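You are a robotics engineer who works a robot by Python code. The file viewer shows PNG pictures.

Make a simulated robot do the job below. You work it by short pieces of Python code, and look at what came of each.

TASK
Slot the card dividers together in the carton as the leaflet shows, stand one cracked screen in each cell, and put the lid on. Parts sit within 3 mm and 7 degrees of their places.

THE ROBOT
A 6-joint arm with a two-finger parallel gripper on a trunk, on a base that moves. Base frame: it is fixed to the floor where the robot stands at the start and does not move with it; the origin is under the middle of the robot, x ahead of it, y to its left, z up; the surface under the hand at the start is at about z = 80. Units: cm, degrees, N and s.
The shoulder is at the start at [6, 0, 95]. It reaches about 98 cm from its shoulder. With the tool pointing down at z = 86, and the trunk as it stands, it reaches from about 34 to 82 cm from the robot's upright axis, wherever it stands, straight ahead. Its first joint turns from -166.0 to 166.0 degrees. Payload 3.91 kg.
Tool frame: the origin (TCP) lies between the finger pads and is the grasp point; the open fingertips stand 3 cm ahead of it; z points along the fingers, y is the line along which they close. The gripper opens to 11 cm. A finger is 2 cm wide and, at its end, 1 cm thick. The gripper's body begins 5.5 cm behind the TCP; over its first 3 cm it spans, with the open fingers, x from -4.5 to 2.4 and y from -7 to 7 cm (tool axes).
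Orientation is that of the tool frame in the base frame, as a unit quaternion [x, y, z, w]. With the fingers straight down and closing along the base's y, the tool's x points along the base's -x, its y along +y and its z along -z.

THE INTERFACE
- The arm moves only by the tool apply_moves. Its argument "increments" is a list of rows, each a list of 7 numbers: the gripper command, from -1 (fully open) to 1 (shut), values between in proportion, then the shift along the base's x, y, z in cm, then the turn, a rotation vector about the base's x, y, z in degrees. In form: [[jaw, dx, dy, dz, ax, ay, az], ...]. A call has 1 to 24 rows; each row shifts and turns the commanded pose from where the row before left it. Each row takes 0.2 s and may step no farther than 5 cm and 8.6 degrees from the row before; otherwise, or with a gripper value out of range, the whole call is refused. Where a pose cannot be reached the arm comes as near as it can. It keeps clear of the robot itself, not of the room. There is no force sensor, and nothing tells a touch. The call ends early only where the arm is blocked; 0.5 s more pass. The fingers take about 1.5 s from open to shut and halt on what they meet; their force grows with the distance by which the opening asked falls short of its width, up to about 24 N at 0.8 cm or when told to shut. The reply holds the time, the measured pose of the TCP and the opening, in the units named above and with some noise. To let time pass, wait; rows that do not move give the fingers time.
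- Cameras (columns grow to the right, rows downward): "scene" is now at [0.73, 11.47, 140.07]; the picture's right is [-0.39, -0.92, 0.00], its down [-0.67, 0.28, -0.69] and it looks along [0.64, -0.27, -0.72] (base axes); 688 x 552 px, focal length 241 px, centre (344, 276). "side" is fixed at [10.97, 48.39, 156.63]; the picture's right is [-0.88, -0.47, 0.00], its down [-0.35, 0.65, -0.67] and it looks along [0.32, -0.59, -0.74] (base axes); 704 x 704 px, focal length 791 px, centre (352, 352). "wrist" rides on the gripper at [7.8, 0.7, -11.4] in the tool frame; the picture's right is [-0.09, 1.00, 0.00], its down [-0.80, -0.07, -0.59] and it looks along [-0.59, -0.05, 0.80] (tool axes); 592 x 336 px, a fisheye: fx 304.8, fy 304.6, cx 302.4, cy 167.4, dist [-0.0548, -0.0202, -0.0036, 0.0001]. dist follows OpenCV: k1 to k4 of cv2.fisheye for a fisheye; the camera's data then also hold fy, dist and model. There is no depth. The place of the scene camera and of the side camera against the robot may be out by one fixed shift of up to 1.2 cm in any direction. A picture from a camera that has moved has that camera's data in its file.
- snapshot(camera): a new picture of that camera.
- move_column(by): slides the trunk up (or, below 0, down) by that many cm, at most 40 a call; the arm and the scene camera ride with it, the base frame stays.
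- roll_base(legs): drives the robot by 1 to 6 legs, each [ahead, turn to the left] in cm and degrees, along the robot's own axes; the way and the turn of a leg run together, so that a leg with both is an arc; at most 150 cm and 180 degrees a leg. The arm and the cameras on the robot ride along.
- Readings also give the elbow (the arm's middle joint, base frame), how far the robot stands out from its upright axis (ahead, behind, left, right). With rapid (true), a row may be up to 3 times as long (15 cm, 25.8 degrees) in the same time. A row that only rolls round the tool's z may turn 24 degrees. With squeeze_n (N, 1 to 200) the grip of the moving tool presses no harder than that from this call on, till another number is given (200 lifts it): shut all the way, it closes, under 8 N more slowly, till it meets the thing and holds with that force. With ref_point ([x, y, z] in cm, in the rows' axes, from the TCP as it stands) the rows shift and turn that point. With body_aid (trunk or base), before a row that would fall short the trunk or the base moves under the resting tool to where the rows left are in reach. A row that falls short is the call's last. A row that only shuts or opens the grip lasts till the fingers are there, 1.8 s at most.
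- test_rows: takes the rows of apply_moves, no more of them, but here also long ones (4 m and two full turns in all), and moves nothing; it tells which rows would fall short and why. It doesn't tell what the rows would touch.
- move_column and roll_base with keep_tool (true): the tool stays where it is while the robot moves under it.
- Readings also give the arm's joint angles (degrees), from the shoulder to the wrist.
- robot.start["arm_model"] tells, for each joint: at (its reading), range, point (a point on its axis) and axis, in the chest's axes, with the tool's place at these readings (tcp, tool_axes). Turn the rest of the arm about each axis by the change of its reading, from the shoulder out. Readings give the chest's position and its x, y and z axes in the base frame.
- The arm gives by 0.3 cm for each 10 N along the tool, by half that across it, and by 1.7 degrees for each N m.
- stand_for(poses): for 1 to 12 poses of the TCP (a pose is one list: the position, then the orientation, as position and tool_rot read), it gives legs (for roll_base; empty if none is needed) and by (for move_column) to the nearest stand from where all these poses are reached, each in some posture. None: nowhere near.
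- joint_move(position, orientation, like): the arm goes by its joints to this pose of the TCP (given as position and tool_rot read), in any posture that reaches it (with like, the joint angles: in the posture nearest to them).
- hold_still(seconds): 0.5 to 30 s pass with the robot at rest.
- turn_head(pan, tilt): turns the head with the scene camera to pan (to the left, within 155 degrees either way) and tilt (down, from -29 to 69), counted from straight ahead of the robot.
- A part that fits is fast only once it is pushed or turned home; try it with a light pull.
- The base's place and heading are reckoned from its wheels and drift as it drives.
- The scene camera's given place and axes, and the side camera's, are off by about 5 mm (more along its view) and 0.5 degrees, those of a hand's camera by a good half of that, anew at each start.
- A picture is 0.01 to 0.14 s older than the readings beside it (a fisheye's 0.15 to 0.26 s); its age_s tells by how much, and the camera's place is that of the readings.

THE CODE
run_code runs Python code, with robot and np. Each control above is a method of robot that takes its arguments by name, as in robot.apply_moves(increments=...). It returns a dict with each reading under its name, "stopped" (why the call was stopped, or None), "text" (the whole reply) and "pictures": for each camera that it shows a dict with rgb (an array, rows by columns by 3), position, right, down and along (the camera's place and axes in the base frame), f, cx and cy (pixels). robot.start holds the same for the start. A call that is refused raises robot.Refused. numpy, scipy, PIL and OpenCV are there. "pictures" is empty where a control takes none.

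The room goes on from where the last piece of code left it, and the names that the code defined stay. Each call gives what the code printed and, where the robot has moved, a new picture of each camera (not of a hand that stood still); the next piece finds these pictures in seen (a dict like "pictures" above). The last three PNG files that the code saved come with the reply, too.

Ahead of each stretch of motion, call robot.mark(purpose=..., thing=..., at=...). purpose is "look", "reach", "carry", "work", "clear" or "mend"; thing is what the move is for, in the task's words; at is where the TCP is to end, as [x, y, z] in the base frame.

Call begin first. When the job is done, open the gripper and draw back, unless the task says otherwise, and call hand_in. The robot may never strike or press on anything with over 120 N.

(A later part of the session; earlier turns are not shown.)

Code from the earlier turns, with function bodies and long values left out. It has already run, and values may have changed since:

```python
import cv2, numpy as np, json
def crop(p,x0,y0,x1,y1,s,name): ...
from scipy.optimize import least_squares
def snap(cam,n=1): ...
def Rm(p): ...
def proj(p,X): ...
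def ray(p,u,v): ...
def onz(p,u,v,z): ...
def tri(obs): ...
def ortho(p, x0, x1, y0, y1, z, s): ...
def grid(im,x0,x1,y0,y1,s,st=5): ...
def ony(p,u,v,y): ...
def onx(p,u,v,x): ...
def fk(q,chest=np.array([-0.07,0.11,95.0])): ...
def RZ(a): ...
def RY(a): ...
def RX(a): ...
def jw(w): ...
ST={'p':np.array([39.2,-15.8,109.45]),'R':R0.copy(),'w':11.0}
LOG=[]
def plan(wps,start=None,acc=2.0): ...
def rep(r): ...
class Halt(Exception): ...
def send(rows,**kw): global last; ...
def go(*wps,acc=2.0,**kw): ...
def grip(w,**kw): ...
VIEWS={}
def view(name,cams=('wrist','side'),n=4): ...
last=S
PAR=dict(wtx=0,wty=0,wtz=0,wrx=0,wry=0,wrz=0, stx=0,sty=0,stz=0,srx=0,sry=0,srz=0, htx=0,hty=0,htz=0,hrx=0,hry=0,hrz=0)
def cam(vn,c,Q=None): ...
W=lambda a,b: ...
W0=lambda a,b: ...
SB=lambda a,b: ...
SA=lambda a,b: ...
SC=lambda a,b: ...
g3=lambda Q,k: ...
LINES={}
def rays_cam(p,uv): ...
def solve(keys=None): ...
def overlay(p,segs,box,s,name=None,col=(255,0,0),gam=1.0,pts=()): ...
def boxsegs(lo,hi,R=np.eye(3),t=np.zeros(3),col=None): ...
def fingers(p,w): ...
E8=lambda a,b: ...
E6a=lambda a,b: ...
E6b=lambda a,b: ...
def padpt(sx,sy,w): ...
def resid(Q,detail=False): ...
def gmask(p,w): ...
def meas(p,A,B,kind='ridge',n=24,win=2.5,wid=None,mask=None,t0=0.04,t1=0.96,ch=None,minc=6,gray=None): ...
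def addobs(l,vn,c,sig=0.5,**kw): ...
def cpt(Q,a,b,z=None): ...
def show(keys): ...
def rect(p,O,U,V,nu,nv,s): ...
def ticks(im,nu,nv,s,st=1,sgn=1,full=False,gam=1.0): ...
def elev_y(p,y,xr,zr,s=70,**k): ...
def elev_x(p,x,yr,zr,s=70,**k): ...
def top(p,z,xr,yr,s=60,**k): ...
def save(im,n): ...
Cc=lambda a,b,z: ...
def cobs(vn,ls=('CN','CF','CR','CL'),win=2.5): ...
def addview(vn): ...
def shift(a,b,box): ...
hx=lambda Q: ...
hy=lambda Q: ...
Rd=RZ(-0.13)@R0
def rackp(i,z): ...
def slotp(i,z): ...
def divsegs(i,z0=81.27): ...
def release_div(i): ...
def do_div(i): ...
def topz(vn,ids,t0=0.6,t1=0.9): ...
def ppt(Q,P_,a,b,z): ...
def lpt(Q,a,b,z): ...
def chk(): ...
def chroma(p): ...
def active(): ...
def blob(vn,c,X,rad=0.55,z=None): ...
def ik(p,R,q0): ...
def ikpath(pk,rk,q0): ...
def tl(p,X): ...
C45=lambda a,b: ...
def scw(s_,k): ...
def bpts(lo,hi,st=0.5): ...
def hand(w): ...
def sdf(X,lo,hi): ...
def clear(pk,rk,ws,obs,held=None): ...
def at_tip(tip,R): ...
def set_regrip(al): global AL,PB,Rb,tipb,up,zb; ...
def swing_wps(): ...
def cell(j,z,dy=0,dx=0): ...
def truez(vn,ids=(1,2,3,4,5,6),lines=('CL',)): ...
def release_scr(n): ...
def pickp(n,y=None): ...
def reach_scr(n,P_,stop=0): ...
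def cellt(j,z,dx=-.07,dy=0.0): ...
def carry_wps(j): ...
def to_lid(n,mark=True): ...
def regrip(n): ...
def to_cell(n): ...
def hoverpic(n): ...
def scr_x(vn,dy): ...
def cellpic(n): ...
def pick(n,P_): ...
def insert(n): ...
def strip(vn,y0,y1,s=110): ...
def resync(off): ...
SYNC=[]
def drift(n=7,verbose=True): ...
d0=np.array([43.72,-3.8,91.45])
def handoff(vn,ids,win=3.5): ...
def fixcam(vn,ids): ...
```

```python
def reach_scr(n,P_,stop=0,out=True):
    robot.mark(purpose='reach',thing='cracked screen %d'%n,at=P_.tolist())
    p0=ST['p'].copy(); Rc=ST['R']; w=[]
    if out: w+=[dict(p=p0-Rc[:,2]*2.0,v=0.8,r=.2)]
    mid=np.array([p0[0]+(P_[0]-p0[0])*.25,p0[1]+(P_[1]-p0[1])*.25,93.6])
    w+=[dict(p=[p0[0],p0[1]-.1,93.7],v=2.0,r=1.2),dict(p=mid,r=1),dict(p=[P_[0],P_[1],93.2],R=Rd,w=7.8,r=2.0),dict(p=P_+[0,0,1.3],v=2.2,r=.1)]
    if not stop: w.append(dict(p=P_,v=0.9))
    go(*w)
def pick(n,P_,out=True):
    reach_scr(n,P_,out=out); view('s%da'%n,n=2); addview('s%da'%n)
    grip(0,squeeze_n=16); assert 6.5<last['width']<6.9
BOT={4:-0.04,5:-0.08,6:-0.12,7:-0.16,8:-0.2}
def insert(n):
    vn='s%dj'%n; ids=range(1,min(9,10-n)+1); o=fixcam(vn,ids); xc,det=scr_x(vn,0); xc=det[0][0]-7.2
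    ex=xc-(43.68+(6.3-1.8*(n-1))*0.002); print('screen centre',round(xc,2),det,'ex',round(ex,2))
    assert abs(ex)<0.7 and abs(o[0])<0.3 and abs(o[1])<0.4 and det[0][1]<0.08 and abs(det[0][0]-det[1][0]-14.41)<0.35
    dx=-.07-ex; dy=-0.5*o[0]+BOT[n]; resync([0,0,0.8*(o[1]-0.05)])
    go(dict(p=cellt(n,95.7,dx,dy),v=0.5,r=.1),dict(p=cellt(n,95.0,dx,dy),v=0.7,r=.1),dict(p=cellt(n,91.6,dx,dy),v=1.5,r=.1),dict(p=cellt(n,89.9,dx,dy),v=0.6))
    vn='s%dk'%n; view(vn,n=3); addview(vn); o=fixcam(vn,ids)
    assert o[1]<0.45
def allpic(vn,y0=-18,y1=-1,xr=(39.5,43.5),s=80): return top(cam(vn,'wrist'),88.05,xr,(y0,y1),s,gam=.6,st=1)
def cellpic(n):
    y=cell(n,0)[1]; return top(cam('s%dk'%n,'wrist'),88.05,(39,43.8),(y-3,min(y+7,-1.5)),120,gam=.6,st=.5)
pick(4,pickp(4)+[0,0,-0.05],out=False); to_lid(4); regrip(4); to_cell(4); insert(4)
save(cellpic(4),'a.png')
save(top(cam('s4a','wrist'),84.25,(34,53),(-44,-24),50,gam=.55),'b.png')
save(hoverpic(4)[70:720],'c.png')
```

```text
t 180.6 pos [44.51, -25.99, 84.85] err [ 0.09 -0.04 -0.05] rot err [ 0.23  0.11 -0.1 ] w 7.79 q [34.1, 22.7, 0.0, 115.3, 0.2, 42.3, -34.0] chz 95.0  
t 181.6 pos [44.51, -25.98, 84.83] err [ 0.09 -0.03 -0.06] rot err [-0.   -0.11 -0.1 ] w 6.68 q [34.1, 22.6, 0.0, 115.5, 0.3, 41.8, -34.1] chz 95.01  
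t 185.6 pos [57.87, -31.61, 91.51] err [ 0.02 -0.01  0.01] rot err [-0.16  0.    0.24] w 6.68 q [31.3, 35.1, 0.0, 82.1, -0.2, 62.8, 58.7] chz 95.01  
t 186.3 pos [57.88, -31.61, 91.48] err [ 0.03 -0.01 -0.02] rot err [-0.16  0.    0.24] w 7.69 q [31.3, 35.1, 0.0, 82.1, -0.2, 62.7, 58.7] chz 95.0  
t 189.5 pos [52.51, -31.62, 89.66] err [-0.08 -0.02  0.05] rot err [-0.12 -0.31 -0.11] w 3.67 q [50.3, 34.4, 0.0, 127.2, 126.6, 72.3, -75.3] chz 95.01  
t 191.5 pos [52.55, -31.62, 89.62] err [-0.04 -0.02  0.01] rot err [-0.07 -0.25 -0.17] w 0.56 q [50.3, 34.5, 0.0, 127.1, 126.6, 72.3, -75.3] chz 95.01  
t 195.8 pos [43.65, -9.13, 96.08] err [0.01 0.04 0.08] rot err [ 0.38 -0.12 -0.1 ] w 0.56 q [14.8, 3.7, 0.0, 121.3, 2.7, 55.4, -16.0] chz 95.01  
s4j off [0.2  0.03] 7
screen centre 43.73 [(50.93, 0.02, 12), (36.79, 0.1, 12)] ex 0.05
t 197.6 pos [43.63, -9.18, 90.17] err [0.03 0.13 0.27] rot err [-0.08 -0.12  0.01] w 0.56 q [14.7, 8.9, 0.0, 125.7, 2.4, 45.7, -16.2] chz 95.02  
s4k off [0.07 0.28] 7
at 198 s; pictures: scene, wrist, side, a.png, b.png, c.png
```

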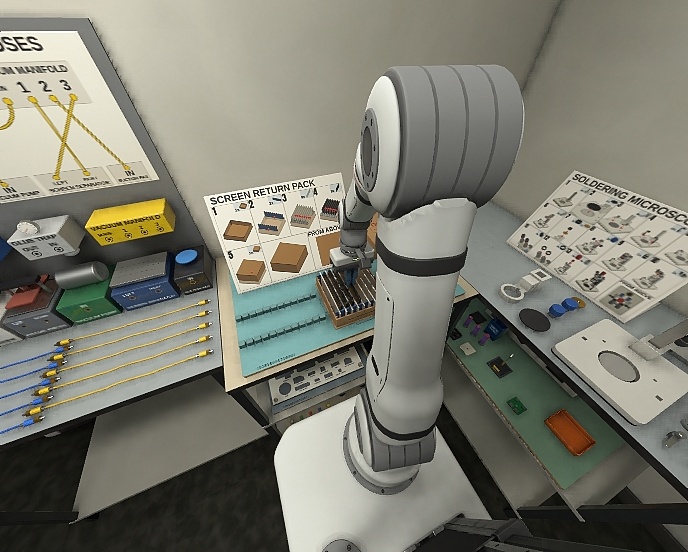

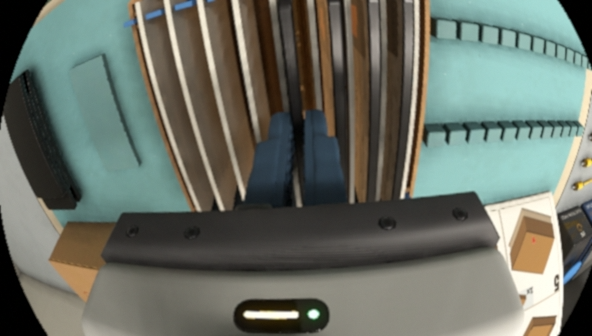

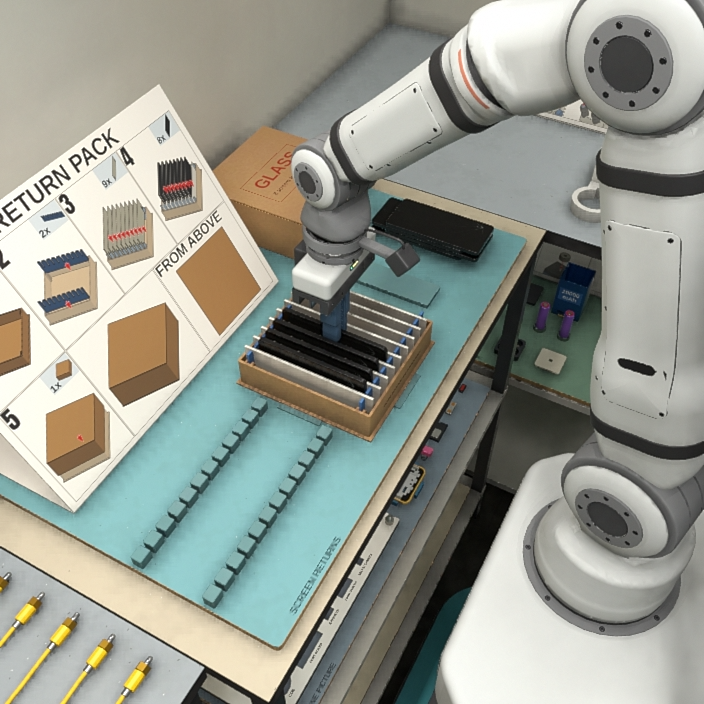

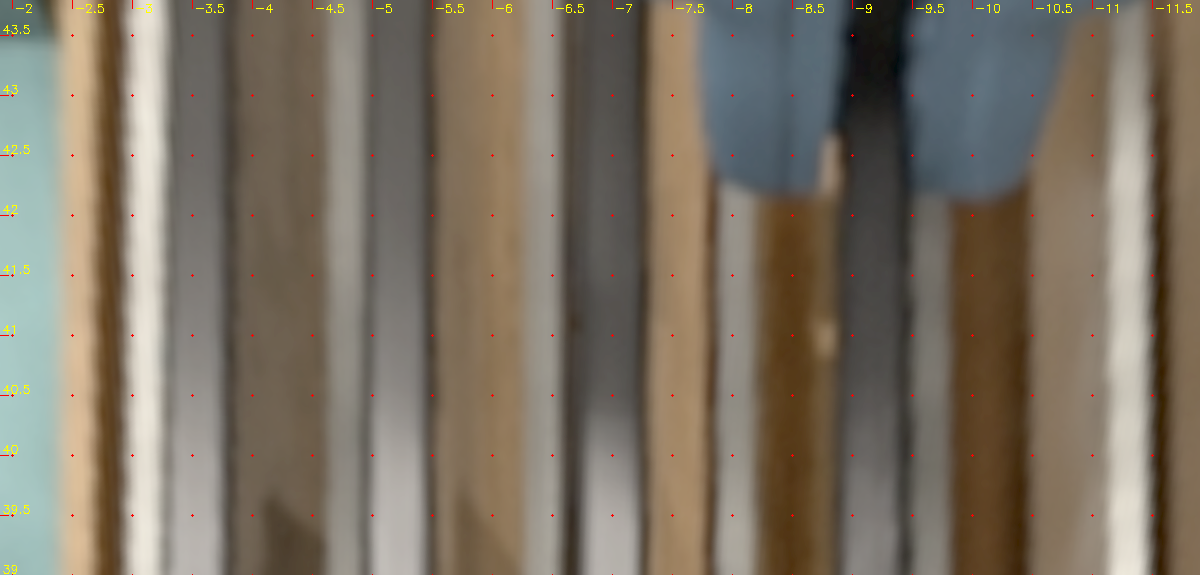

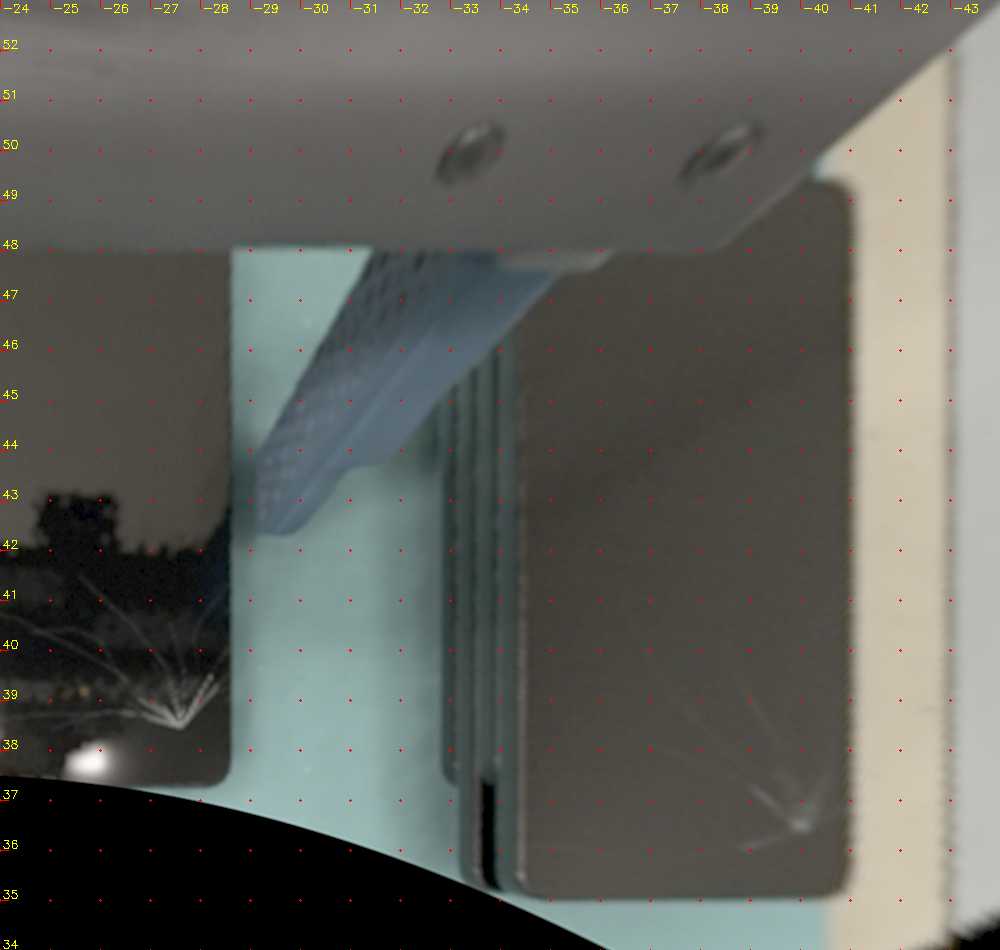

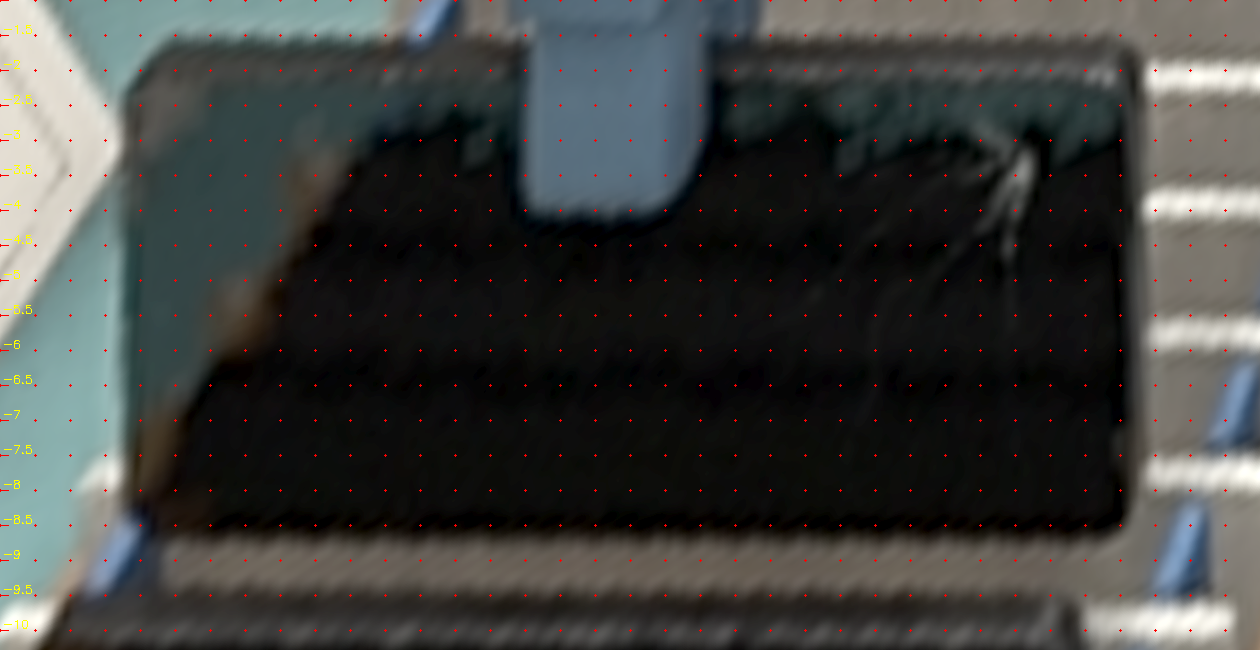

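```python
def release_scr(n):
    robot.mark(purpose='clear',thing='cracked screen %d'%n,at=(ST['p']+[0,0,2]).tolist())
    grip(0.97)
release_scr(4)
P_=pickp(5,-37.85)+[0,0,-0.05]
pick(5,P_)
robot.mark(purpose='carry',thing='cracked screen 5: to the lid edge for a regrip',at=[57.85,-31.6,91.5])
go(dict(p=P_+[0,0,2.0],v=1.2))
v=view('s5b'); addview('s5b')
save(elev_y(cam('s5b','side'),-37.85+3.42,(34,53),(81,87.5),70,gam=.5,st=.5),'a.png')
save(top(cam('s5a','wrist'),84.25,(34,53),(-46,-28),45,gam=.55),'b.png')
def sidetops(vn): return top(cam(vn,'side'),88.05,(36,40),(-18,0),76,gam=.6,st=1)
save(np.vstack([sidetops(k) for k in ('s4k','s5b')]),'c.png')
```

```text
t 198.7 pos [43.81, -9.34, 89.99] err [ 0.21 -0.03  0.09] rot err [-0.08 -0.11 -0.1 ] w 1.0 q [14.7, 9.0, 0.0, 125.8, 2.5, 45.5, -16.2] chz 95.0  
t 202.1 pos [42.36, -37.82, 86.8] err [0.11 0.03 0.  ] rot err [ 0.23  0.11 -0.1 ] w 7.76 q [46.2, 27.8, 0.0, 103.1, 0.1, 49.3, -46.1] chz 95.01  
t 203.1 pos [42.29, -37.73, 86.68] err [ 0.04  0.12 -0.12] rot err [ 0.23  0.23 -0.1 ] w 6.7 q [46.2, 27.8, 0.0, 103.1, 0.1, 49.2, -46.0] chz 95.01  
t 204.1 pos [42.21, -37.61, 88.8] err [-0.04  0.24  0.  ] rot err [ 0.23  0.11 -0.1 ] w 6.7 q [46.2, 26.1, 0.0, 102.1, 0.1, 52.0, -46.1] chz 95.0
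at 204 s; pictures: scene, wrist, side, a.png, b.png, c.png
```

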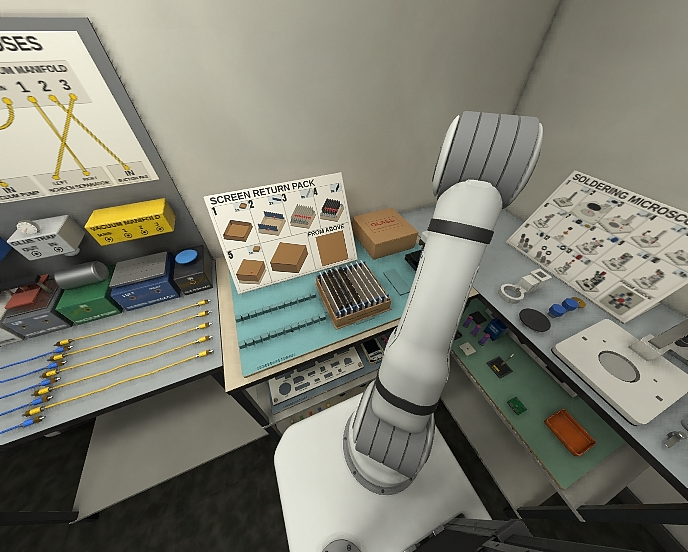

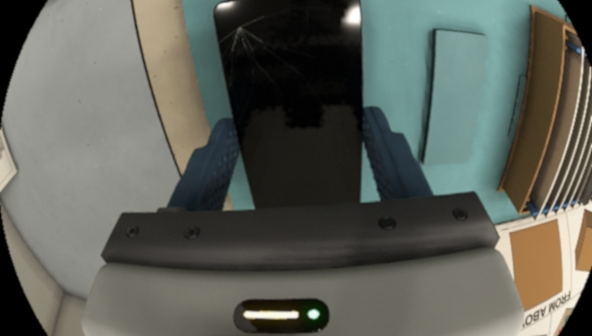

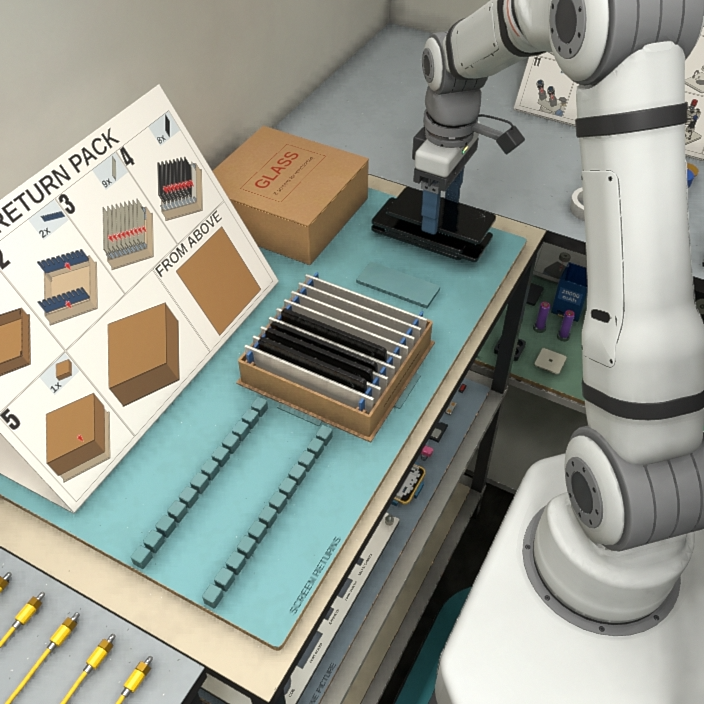

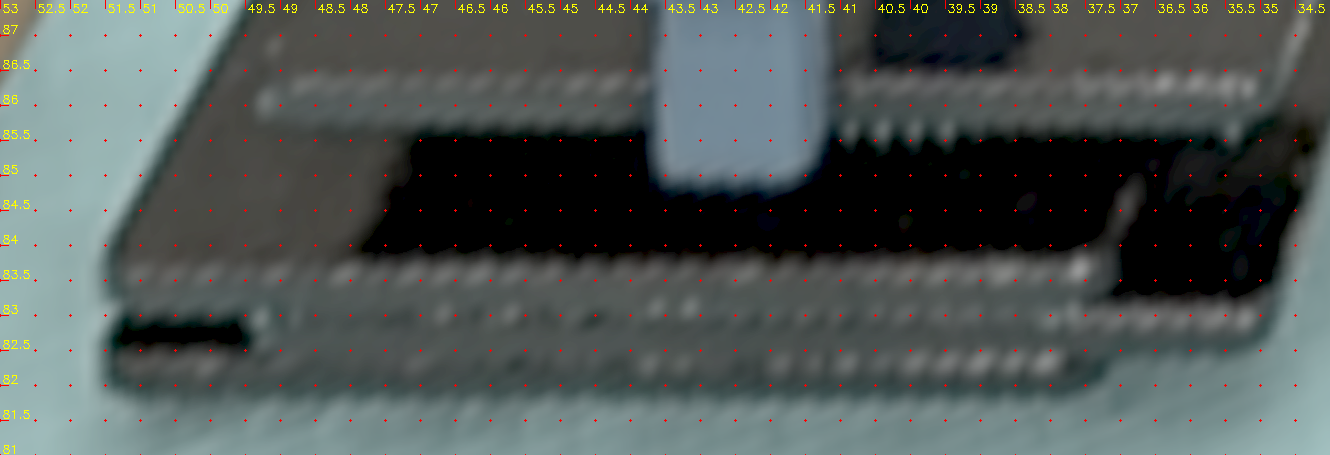

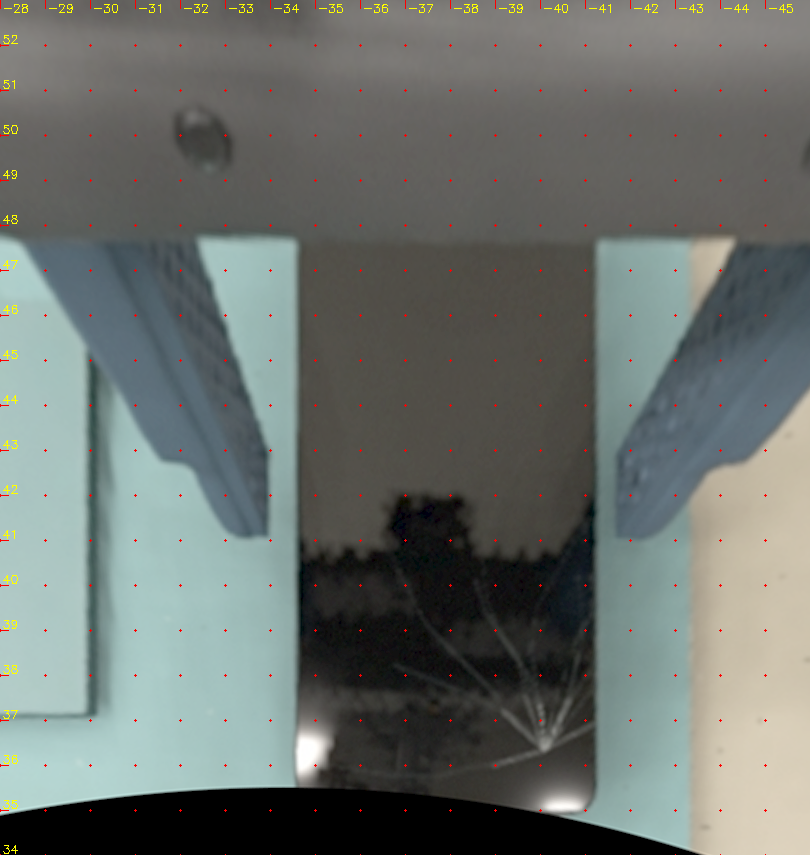

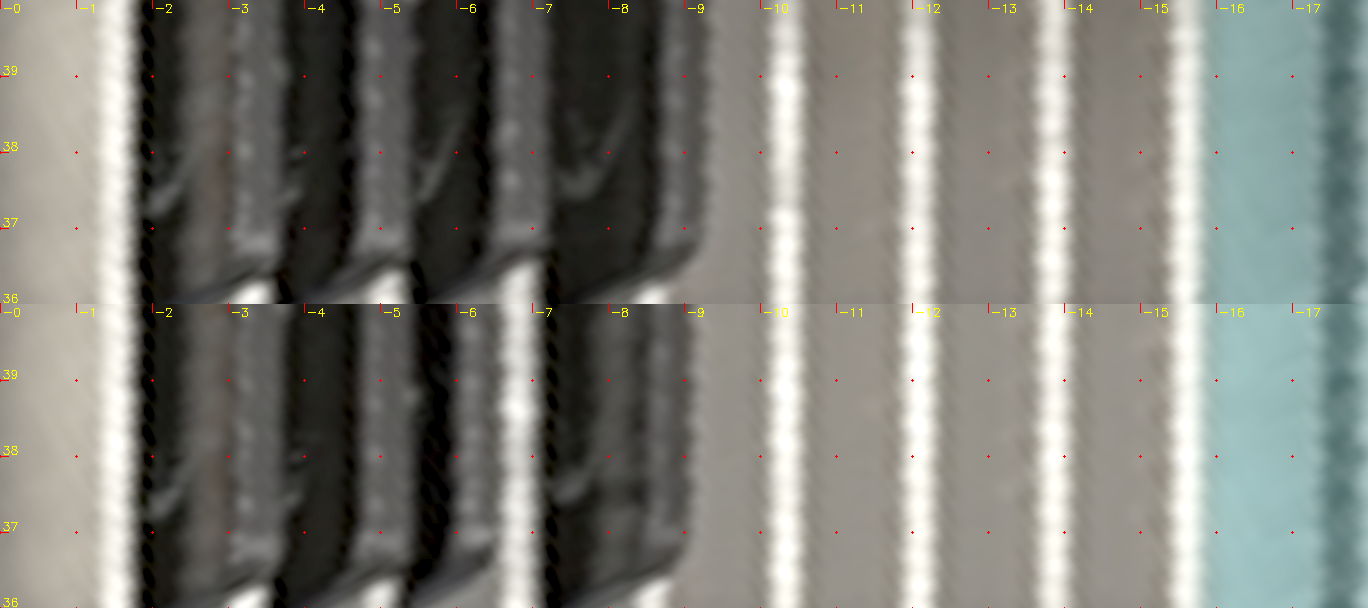

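```python
import inspect
to_lid(5,False); regrip(5); to_cell(5)
save(hoverpic(5),'a.png'); save(allpic('s5j'),'b.png')
```

```text
t 207.9 pos [57.94, -31.52, 91.54] err [0.09 0.08 0.04] rot err [ 0.08 -0.24  0.16] w 6.7 q [31.3, 34.9, 0.0, 82.4, 0.2, 62.6, 58.5] chz 95.0  
t 208.7 pos [57.79, -31.55, 91.51] err [-0.06  0.05  0.01] rot err [ 0.08 -0.24  0.16] w 7.71 q [31.3, 34.8, 0.0, 82.6, 0.2, 62.5, 58.5] chz 95.01  
t 211.9 pos [52.67, -31.38, 89.58] err [ 0.08  0.22 -0.03] rot err [-0.12 -0.43 -0.11] w 3.46 q [50.1, 34.5, 0.0, 127.4, 127.1, 72.5, -75.7] chz 95.0  
t 213.7 pos [52.7, -31.4, 89.58] err [ 0.11  0.2  -0.03] rot err [-0.06 -0.37 -0.05] w 0.58 q [50.1, 34.6, 0.0, 127.4, 127.1, 72.5, -75.6] chz 95.01  
t 218.0 pos [43.55, -10.79, 95.86] err [-0.09  0.18 -0.14] rot err [ 0.38 -0.11 -0.33] w 0.58 q [17.2, 4.4, 0.0, 120.6, 2.6, 55.5, -18.3] chz 95.01
at 218 s; pictures: scene, wrist, side, a.png, b.png
```

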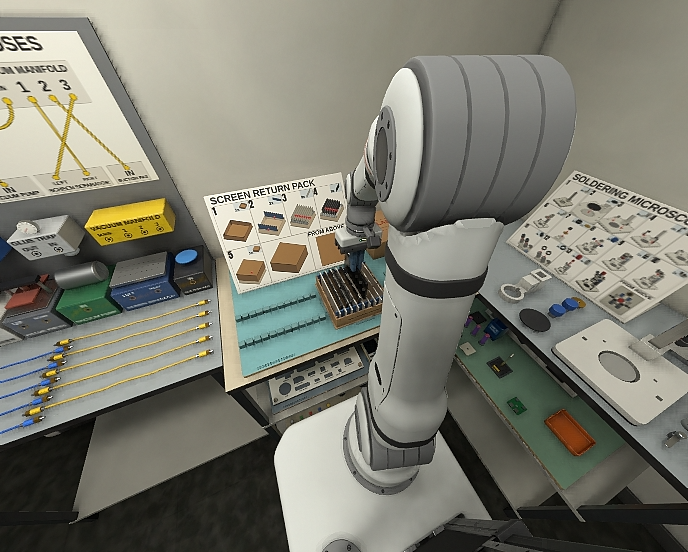

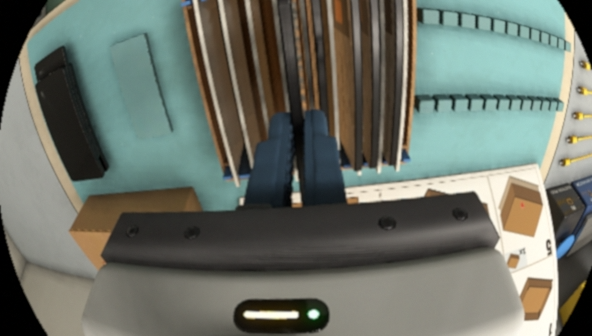

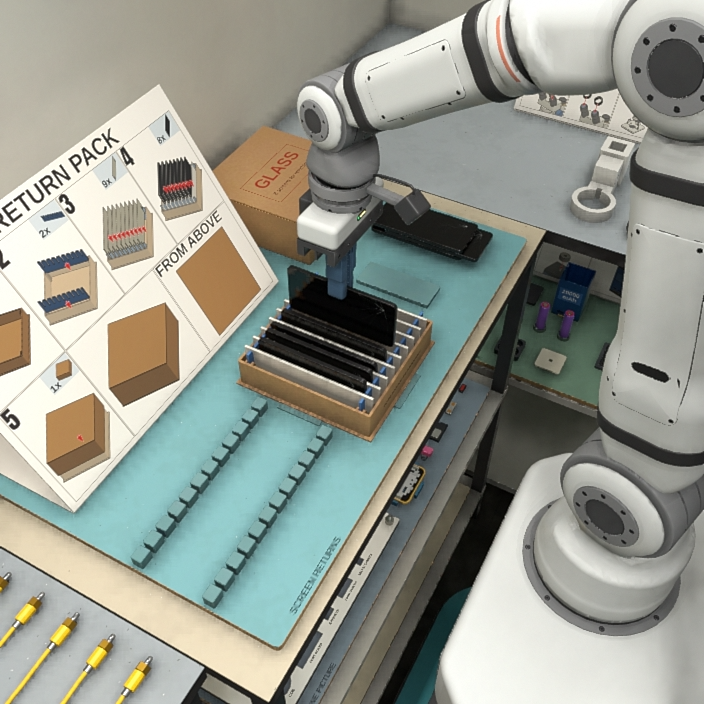

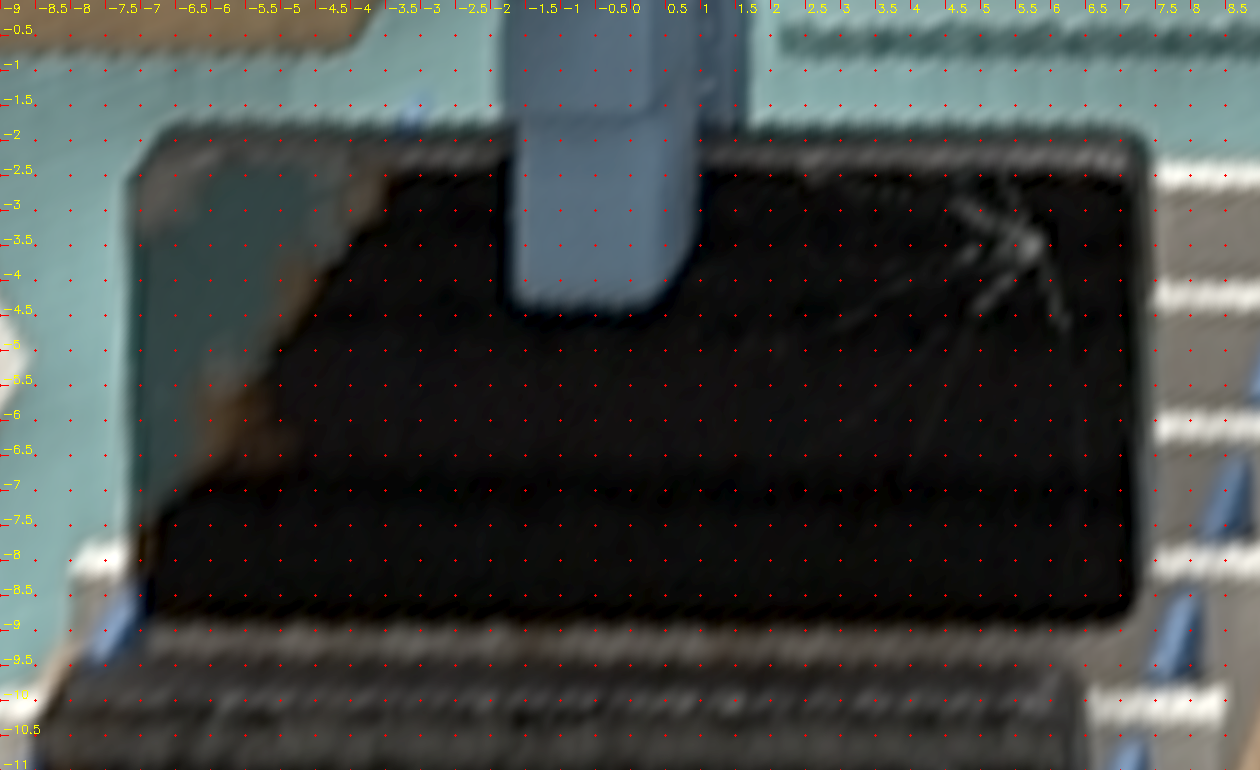

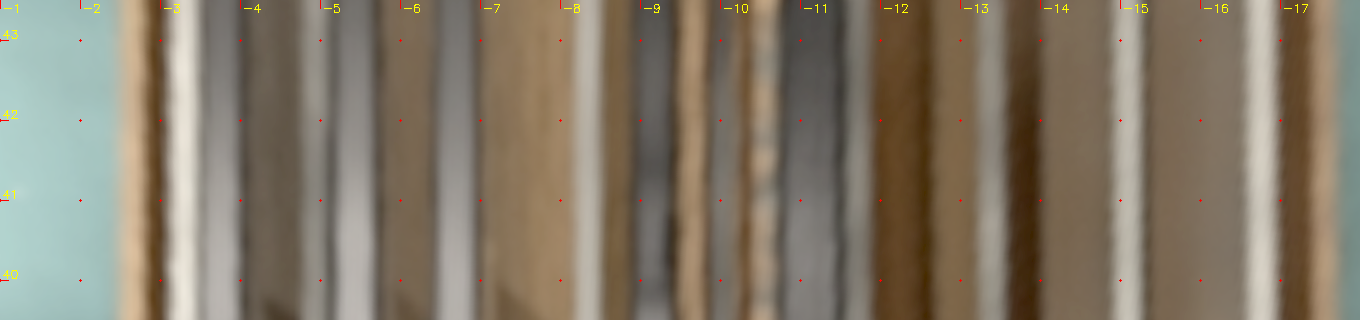

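```python
def insert(n,zf=89.95,ids=None):
    vn='s%dj'%n; ids=ids or range(1,min(9,10-n)+1); o=fixcam(vn,ids); xc,det=scr_x(vn,0); xc=det[0][0]-7.2
    ex=xc-(43.68+(6.3-1.8*(n-1))*0.002); print('screen centre',round(xc,2),det,'ex',round(ex,2))
    assert abs(ex)<0.7 and abs(o[0])<0.3 and abs(o[1])<0.4 and det[0][1]<0.08 and abs(det[0][0]-det[1][0]-14.41)<0.35
    dx=-.07-ex; dy=-0.5*o[0]+BOT[n]; resync([0,0,0.8*(o[1]-0.05)])
    go(dict(p=cellt(n,95.7,dx,dy),v=0.5,r=.1),dict(p=cellt(n,95.0,dx,dy),v=0.7,r=.1),dict(p=cellt(n,91.6,dx,dy),v=1.5,r=.1),dict(p=cellt(n,zf,dx,dy),v=0.6))
    vn='s%dk'%n; view(vn,n=3); addview(vn); o=fixcam(vn,ids)
    assert o[1]<0.45
insert(5)
save(cellpic(5),'a.png'); save(sidetops('s5k'),'b.png')
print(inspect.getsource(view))
```

```text
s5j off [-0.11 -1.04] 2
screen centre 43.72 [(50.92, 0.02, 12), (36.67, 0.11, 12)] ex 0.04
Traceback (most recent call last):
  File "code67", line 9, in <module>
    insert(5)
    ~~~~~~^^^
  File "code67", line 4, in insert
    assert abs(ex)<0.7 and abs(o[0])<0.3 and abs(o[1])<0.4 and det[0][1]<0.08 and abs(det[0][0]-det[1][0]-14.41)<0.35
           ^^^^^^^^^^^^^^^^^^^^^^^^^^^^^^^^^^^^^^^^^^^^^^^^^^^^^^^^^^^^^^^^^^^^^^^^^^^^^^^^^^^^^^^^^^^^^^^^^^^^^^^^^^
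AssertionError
at 218 s; pictures: none, as the robot has not moved
```

```python
PAR['s5j_ty']-=-0.11; PAR['s5j_tz']-=-1.04
print({k:round(v,3) for k,v in PAR.items() if k.startswith('s5j')})
p=cam('s5j','wrist')
segs=[(Cc(-8.6,(i-5)*1.8+.02,86.6),Cc(8.6,(i-5)*1.8+.02,86.6)) for i in range(1,10)]+[LINES['CL'](PAR)]
print(list(LINES.keys()))
overlay(p,segs,(160,0,440,200),5,'a.png',.7)
```

```text
{'s5j_tx': 0, 's5j_rx': 0, 's5j_ty': np.float64(-0.001), 's5j_ry': 0, 's5j_tz': np.float64(-0.001), 's5j_rz': 0}
['D1', 'D2', 'D3', 'D4', 'D5', 'D6', 'D7', 'D8', 'D9', 'CN', 'CF', 'CR', 'CL', 'FF', 'FR', 'K1', 'K2', 'Aright', 'Anear', 'Anear2', 'Afar', 'Aleft', 'Bright', 'Bnear', 'Bnear2', 'Bfar', 'Bleft', 'LtN', 'LtF', 'LtL', 'LtR', 'LbN', 'LbL', 'LvNL', 'LvNR']
at 218 s; pictures: a.png
```

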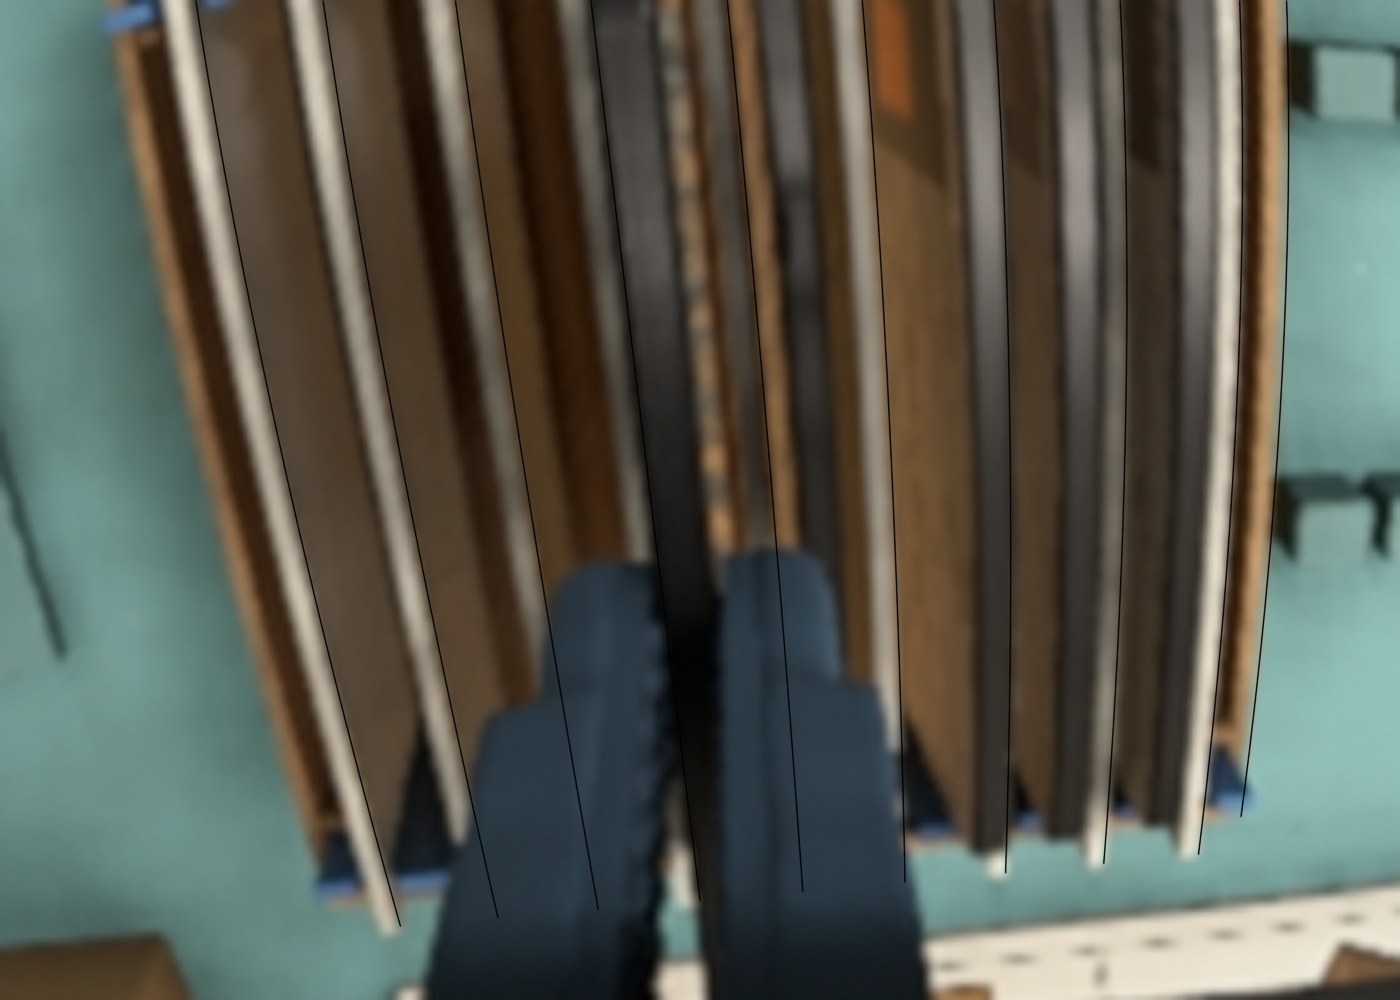

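```python
print(handoff('s5j',[1,2,3,6,8,9],win=6), handoff('s5j',[1,2,3],win=6))
print(VIEWS['s5j']['rd']['position'],VIEWS['s5j']['cmd'])
for n in range(1,5): print(n,[round(float(PAR['s%d%s_t%s'%(n,a,b)]),2) for a in 'jk' for b in 'yz' if 's%d%s_t%s'%(n,a,b) in PAR])
print([ (round(r['time']),r['robot x, y, heading']) for s,r in LOG[::8]] if 'robot x, y, heading' in LOG[-1][1] else LOG[-1][1].keys())
```

```text
(array([ 0.24, -0.1 ]), 7) (array([ 0.26, -0.02]), 4)
[43.55, -10.79, 95.86] {'p': array([ 43.64, -10.97,  96.  ]), 'R': array([[-1.  ,  0.  , -0.  ],
       [ 0.  ,  1.  ,  0.03],
       [ 0.  ,  0.03, -1.  ]]), 'w': 0.0}
1 [0.0, 0.0, 0.0, 0.0]
2 [0.0, 0.0, 0.0, 0.0]
3 [0.0, 0.0, 0.0, 0.0]
4 [0.2, 0.03, 0.07, 0.28]
[(2, [-0.03, -0.08, -0.2]), (14, [-0.03, -0.08, -0.2]), (27, [-0.03, -0.08, -0.2]), (38, [-0.03, -0.08, -0.2]), (53, [-0.03, -0.08, -0.2]), (69, [-0.03, -0.08, -0.2]), (84, [-0.03, -0.08, -0.2]), (99, [-0.03, -0.08, -0.2]), (108, [-0.03, -0.08, -0.2]), (123, [-0.03, -0.08, -0.2]), (138, [-0.03, -0.08, -0.2]), (156, [-0.03, -0.08, -0.2]), (172, [-0.03, -0.08, -0.2]), (182, [-0.03, -0.08, -0.2]), (202, [-0.03, -0.08, -0.2])]
at 218 s; pictures: none, as the robot has not moved
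```

```python
def fixcam(vn,ids,win=6):
    o,k=handoff(vn,ids,win=win); PAR[vn+'_ty']+=o[0]; PAR[vn+'_tz']+=o[1]; print(vn,'off',o,k); return o
PAR['s5j_ty']=0; PAR['s5j_tz']=0
insert(5,ids=[1,2,3,6,8,9])
save(cellpic(5),'a.png'); save(sidetops('s5k'),'b.png')
```

```text
s5j off [ 0.24 -0.1 ] 7
screen centre 43.47 [(50.67, 0.02, 12), (36.46, 0.12, 12)] ex -0.21
t 219.6 pos [43.85, -11.15, 90.03] err [0.   0.02 0.08] rot err [ 0.38 -0.23 -0.33] w 0.58 q [17.4, 9.9, 0.0, 124.6, 3.0, 46.0, -19.1] chz 95.01  
s5k off [0.16 0.26] 7
at 220 s; pictures: scene, wrist, side, a.png, b.png
```

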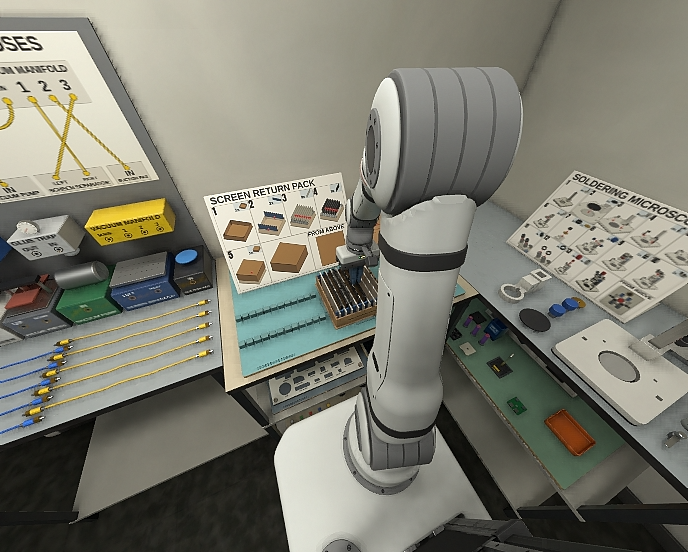

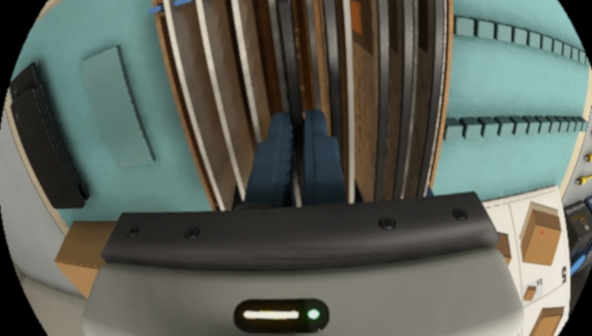

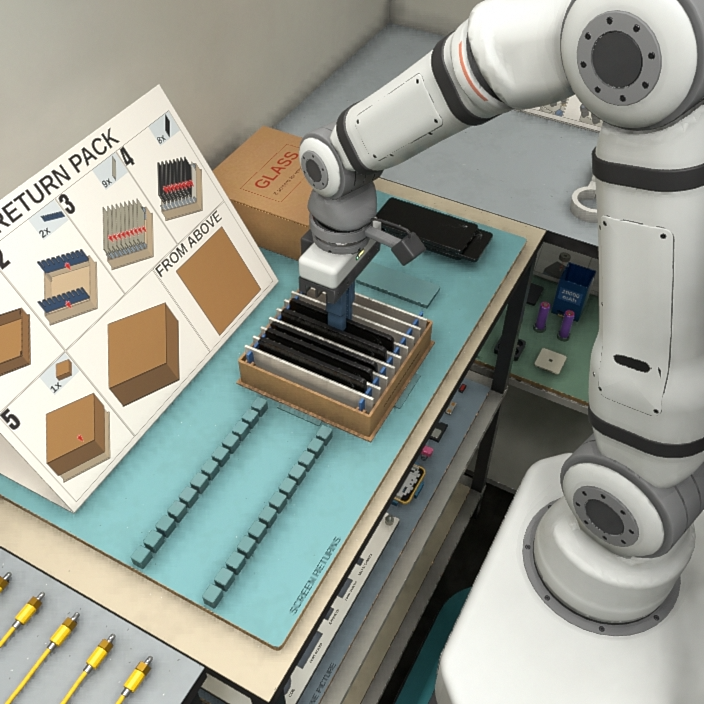

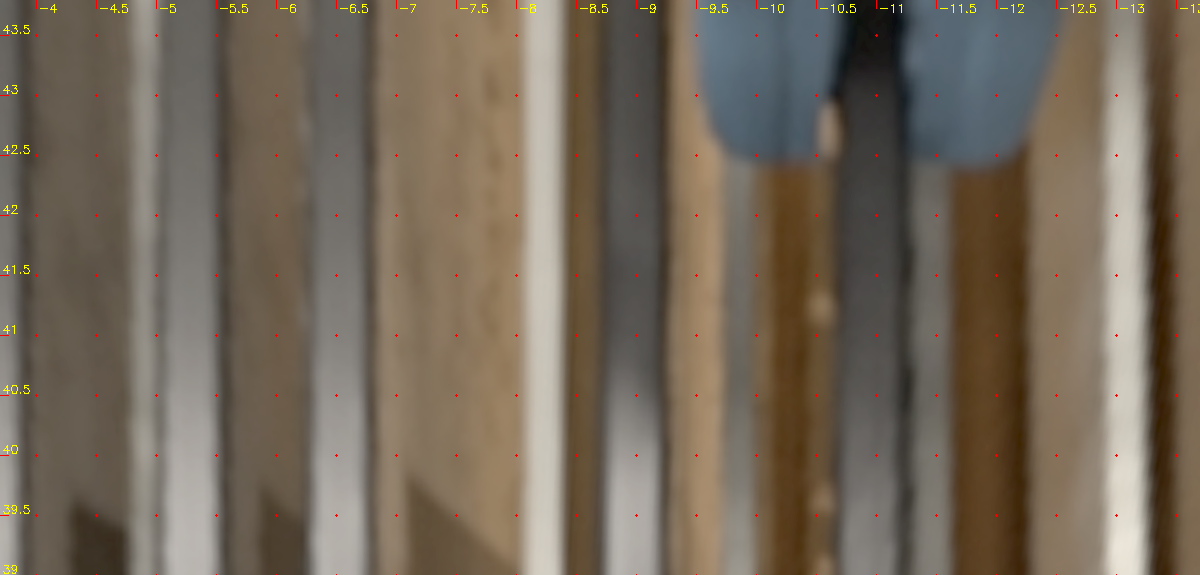

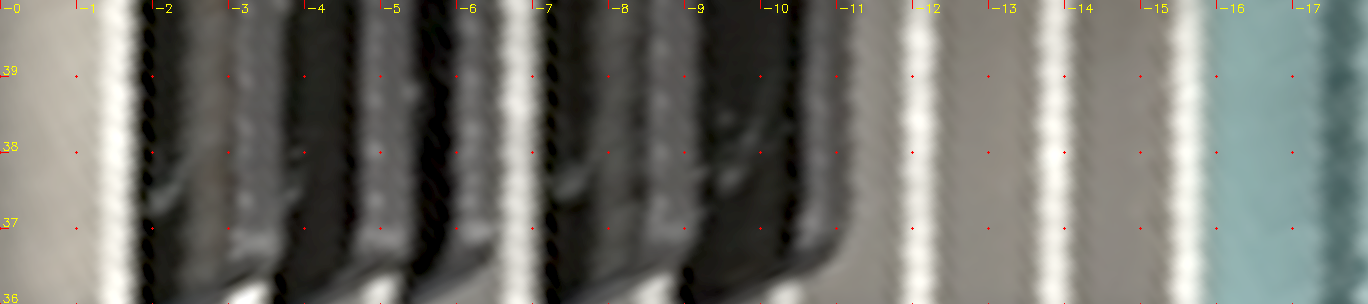

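```python
robot.mark(purpose='clear',thing='cracked screen 5',at=(ST['p']+[0,0,2]).tolist())
t0=last['time']
send([[jw(0.74),0,0,0.002,0,0,0]])
ser=[(last['time'],last['width'])]; pics=[]
for i in range(8):
    r=robot.snapshot(camera='wrist'); ser.append((r.get('time'),r.get('width'))); pics.append(r['pictures']['wrist']['rgb'])
print(t0,ser)
view('s5r',n=3); addview('s5r'); fixcam('s5r',[1,2,3,6,8,9])
y=cell(5,0)[1]; save(top(cam('s5r','wrist'),88.05,(39,43.8),(y-3,min(y+7,-1.5)),120,gam=.6,st=.5),'a.png')
```

```text
t 220.8 pos [43.86, -10.98, 89.97] err [0.01 0.19 0.02] rot err [-0.2  -0.23 -0.33] w 0.8 q [17.1, 9.8, 0.0, 124.8, 2.4, 45.7, -18.3] chz 95.0  
219.6 [(220.8, 0.8), (None, None), (None, None), (None, None), (None, None), (None, None), (None, None), (None, None), (None, None)]
s5r off [ 0.16 -0.12] 6
at 221 s; pictures: scene, wrist, side, a.png
```

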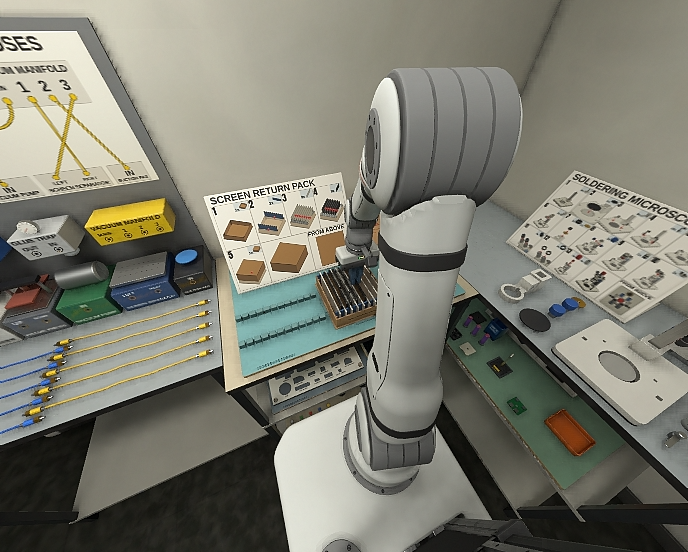

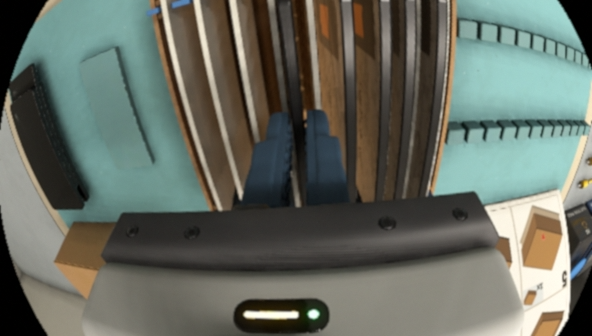

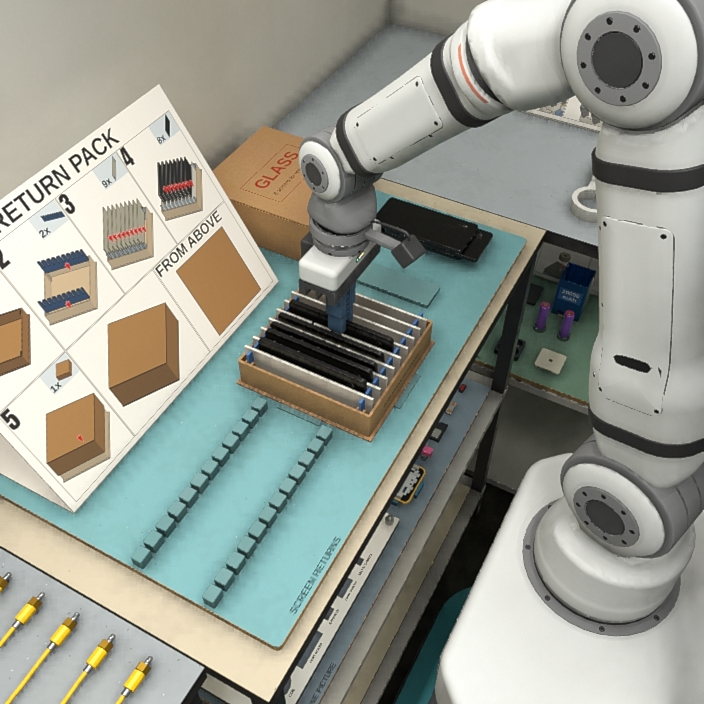

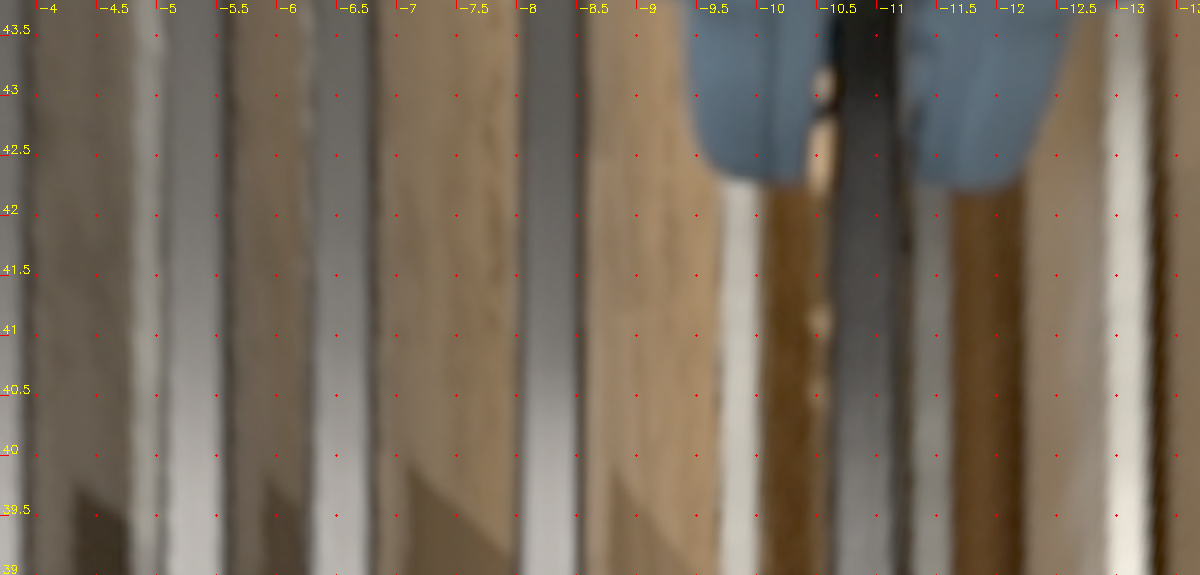

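```python
P_=pickp(6,-37.88)+[0,0,-0.05]; print(P_)
pick(6,P_,out=True)
save(top(cam('s6a','side'),83.6,(33,53),(-44,-30),50,gam=.6,st=1),'a.png'); save(sidetops('s6a'),'b.png')
```

```text
[ 44.42 -37.88  86.16]
t 224.0 pos [44.39, -37.73, 86.24] err [-0.03  0.15  0.08] rot err [ 0.11 -0.   -0.1 ] w 7.81 q [44.6, 29.9, 0.0, 100.5, 0.2, 49.7, -44.5] chz 95.01  
t 225.2 pos [44.43, -37.75, 86.21] err [0.01 0.13 0.05] rot err [ 0.11 -0.   -0.1 ] w 6.69 q [44.6, 29.9, 0.0, 100.4, 0.2, 49.7, -44.5] chz 95.0
at 225 s; pictures: scene, wrist, side, a.png, b.png
```

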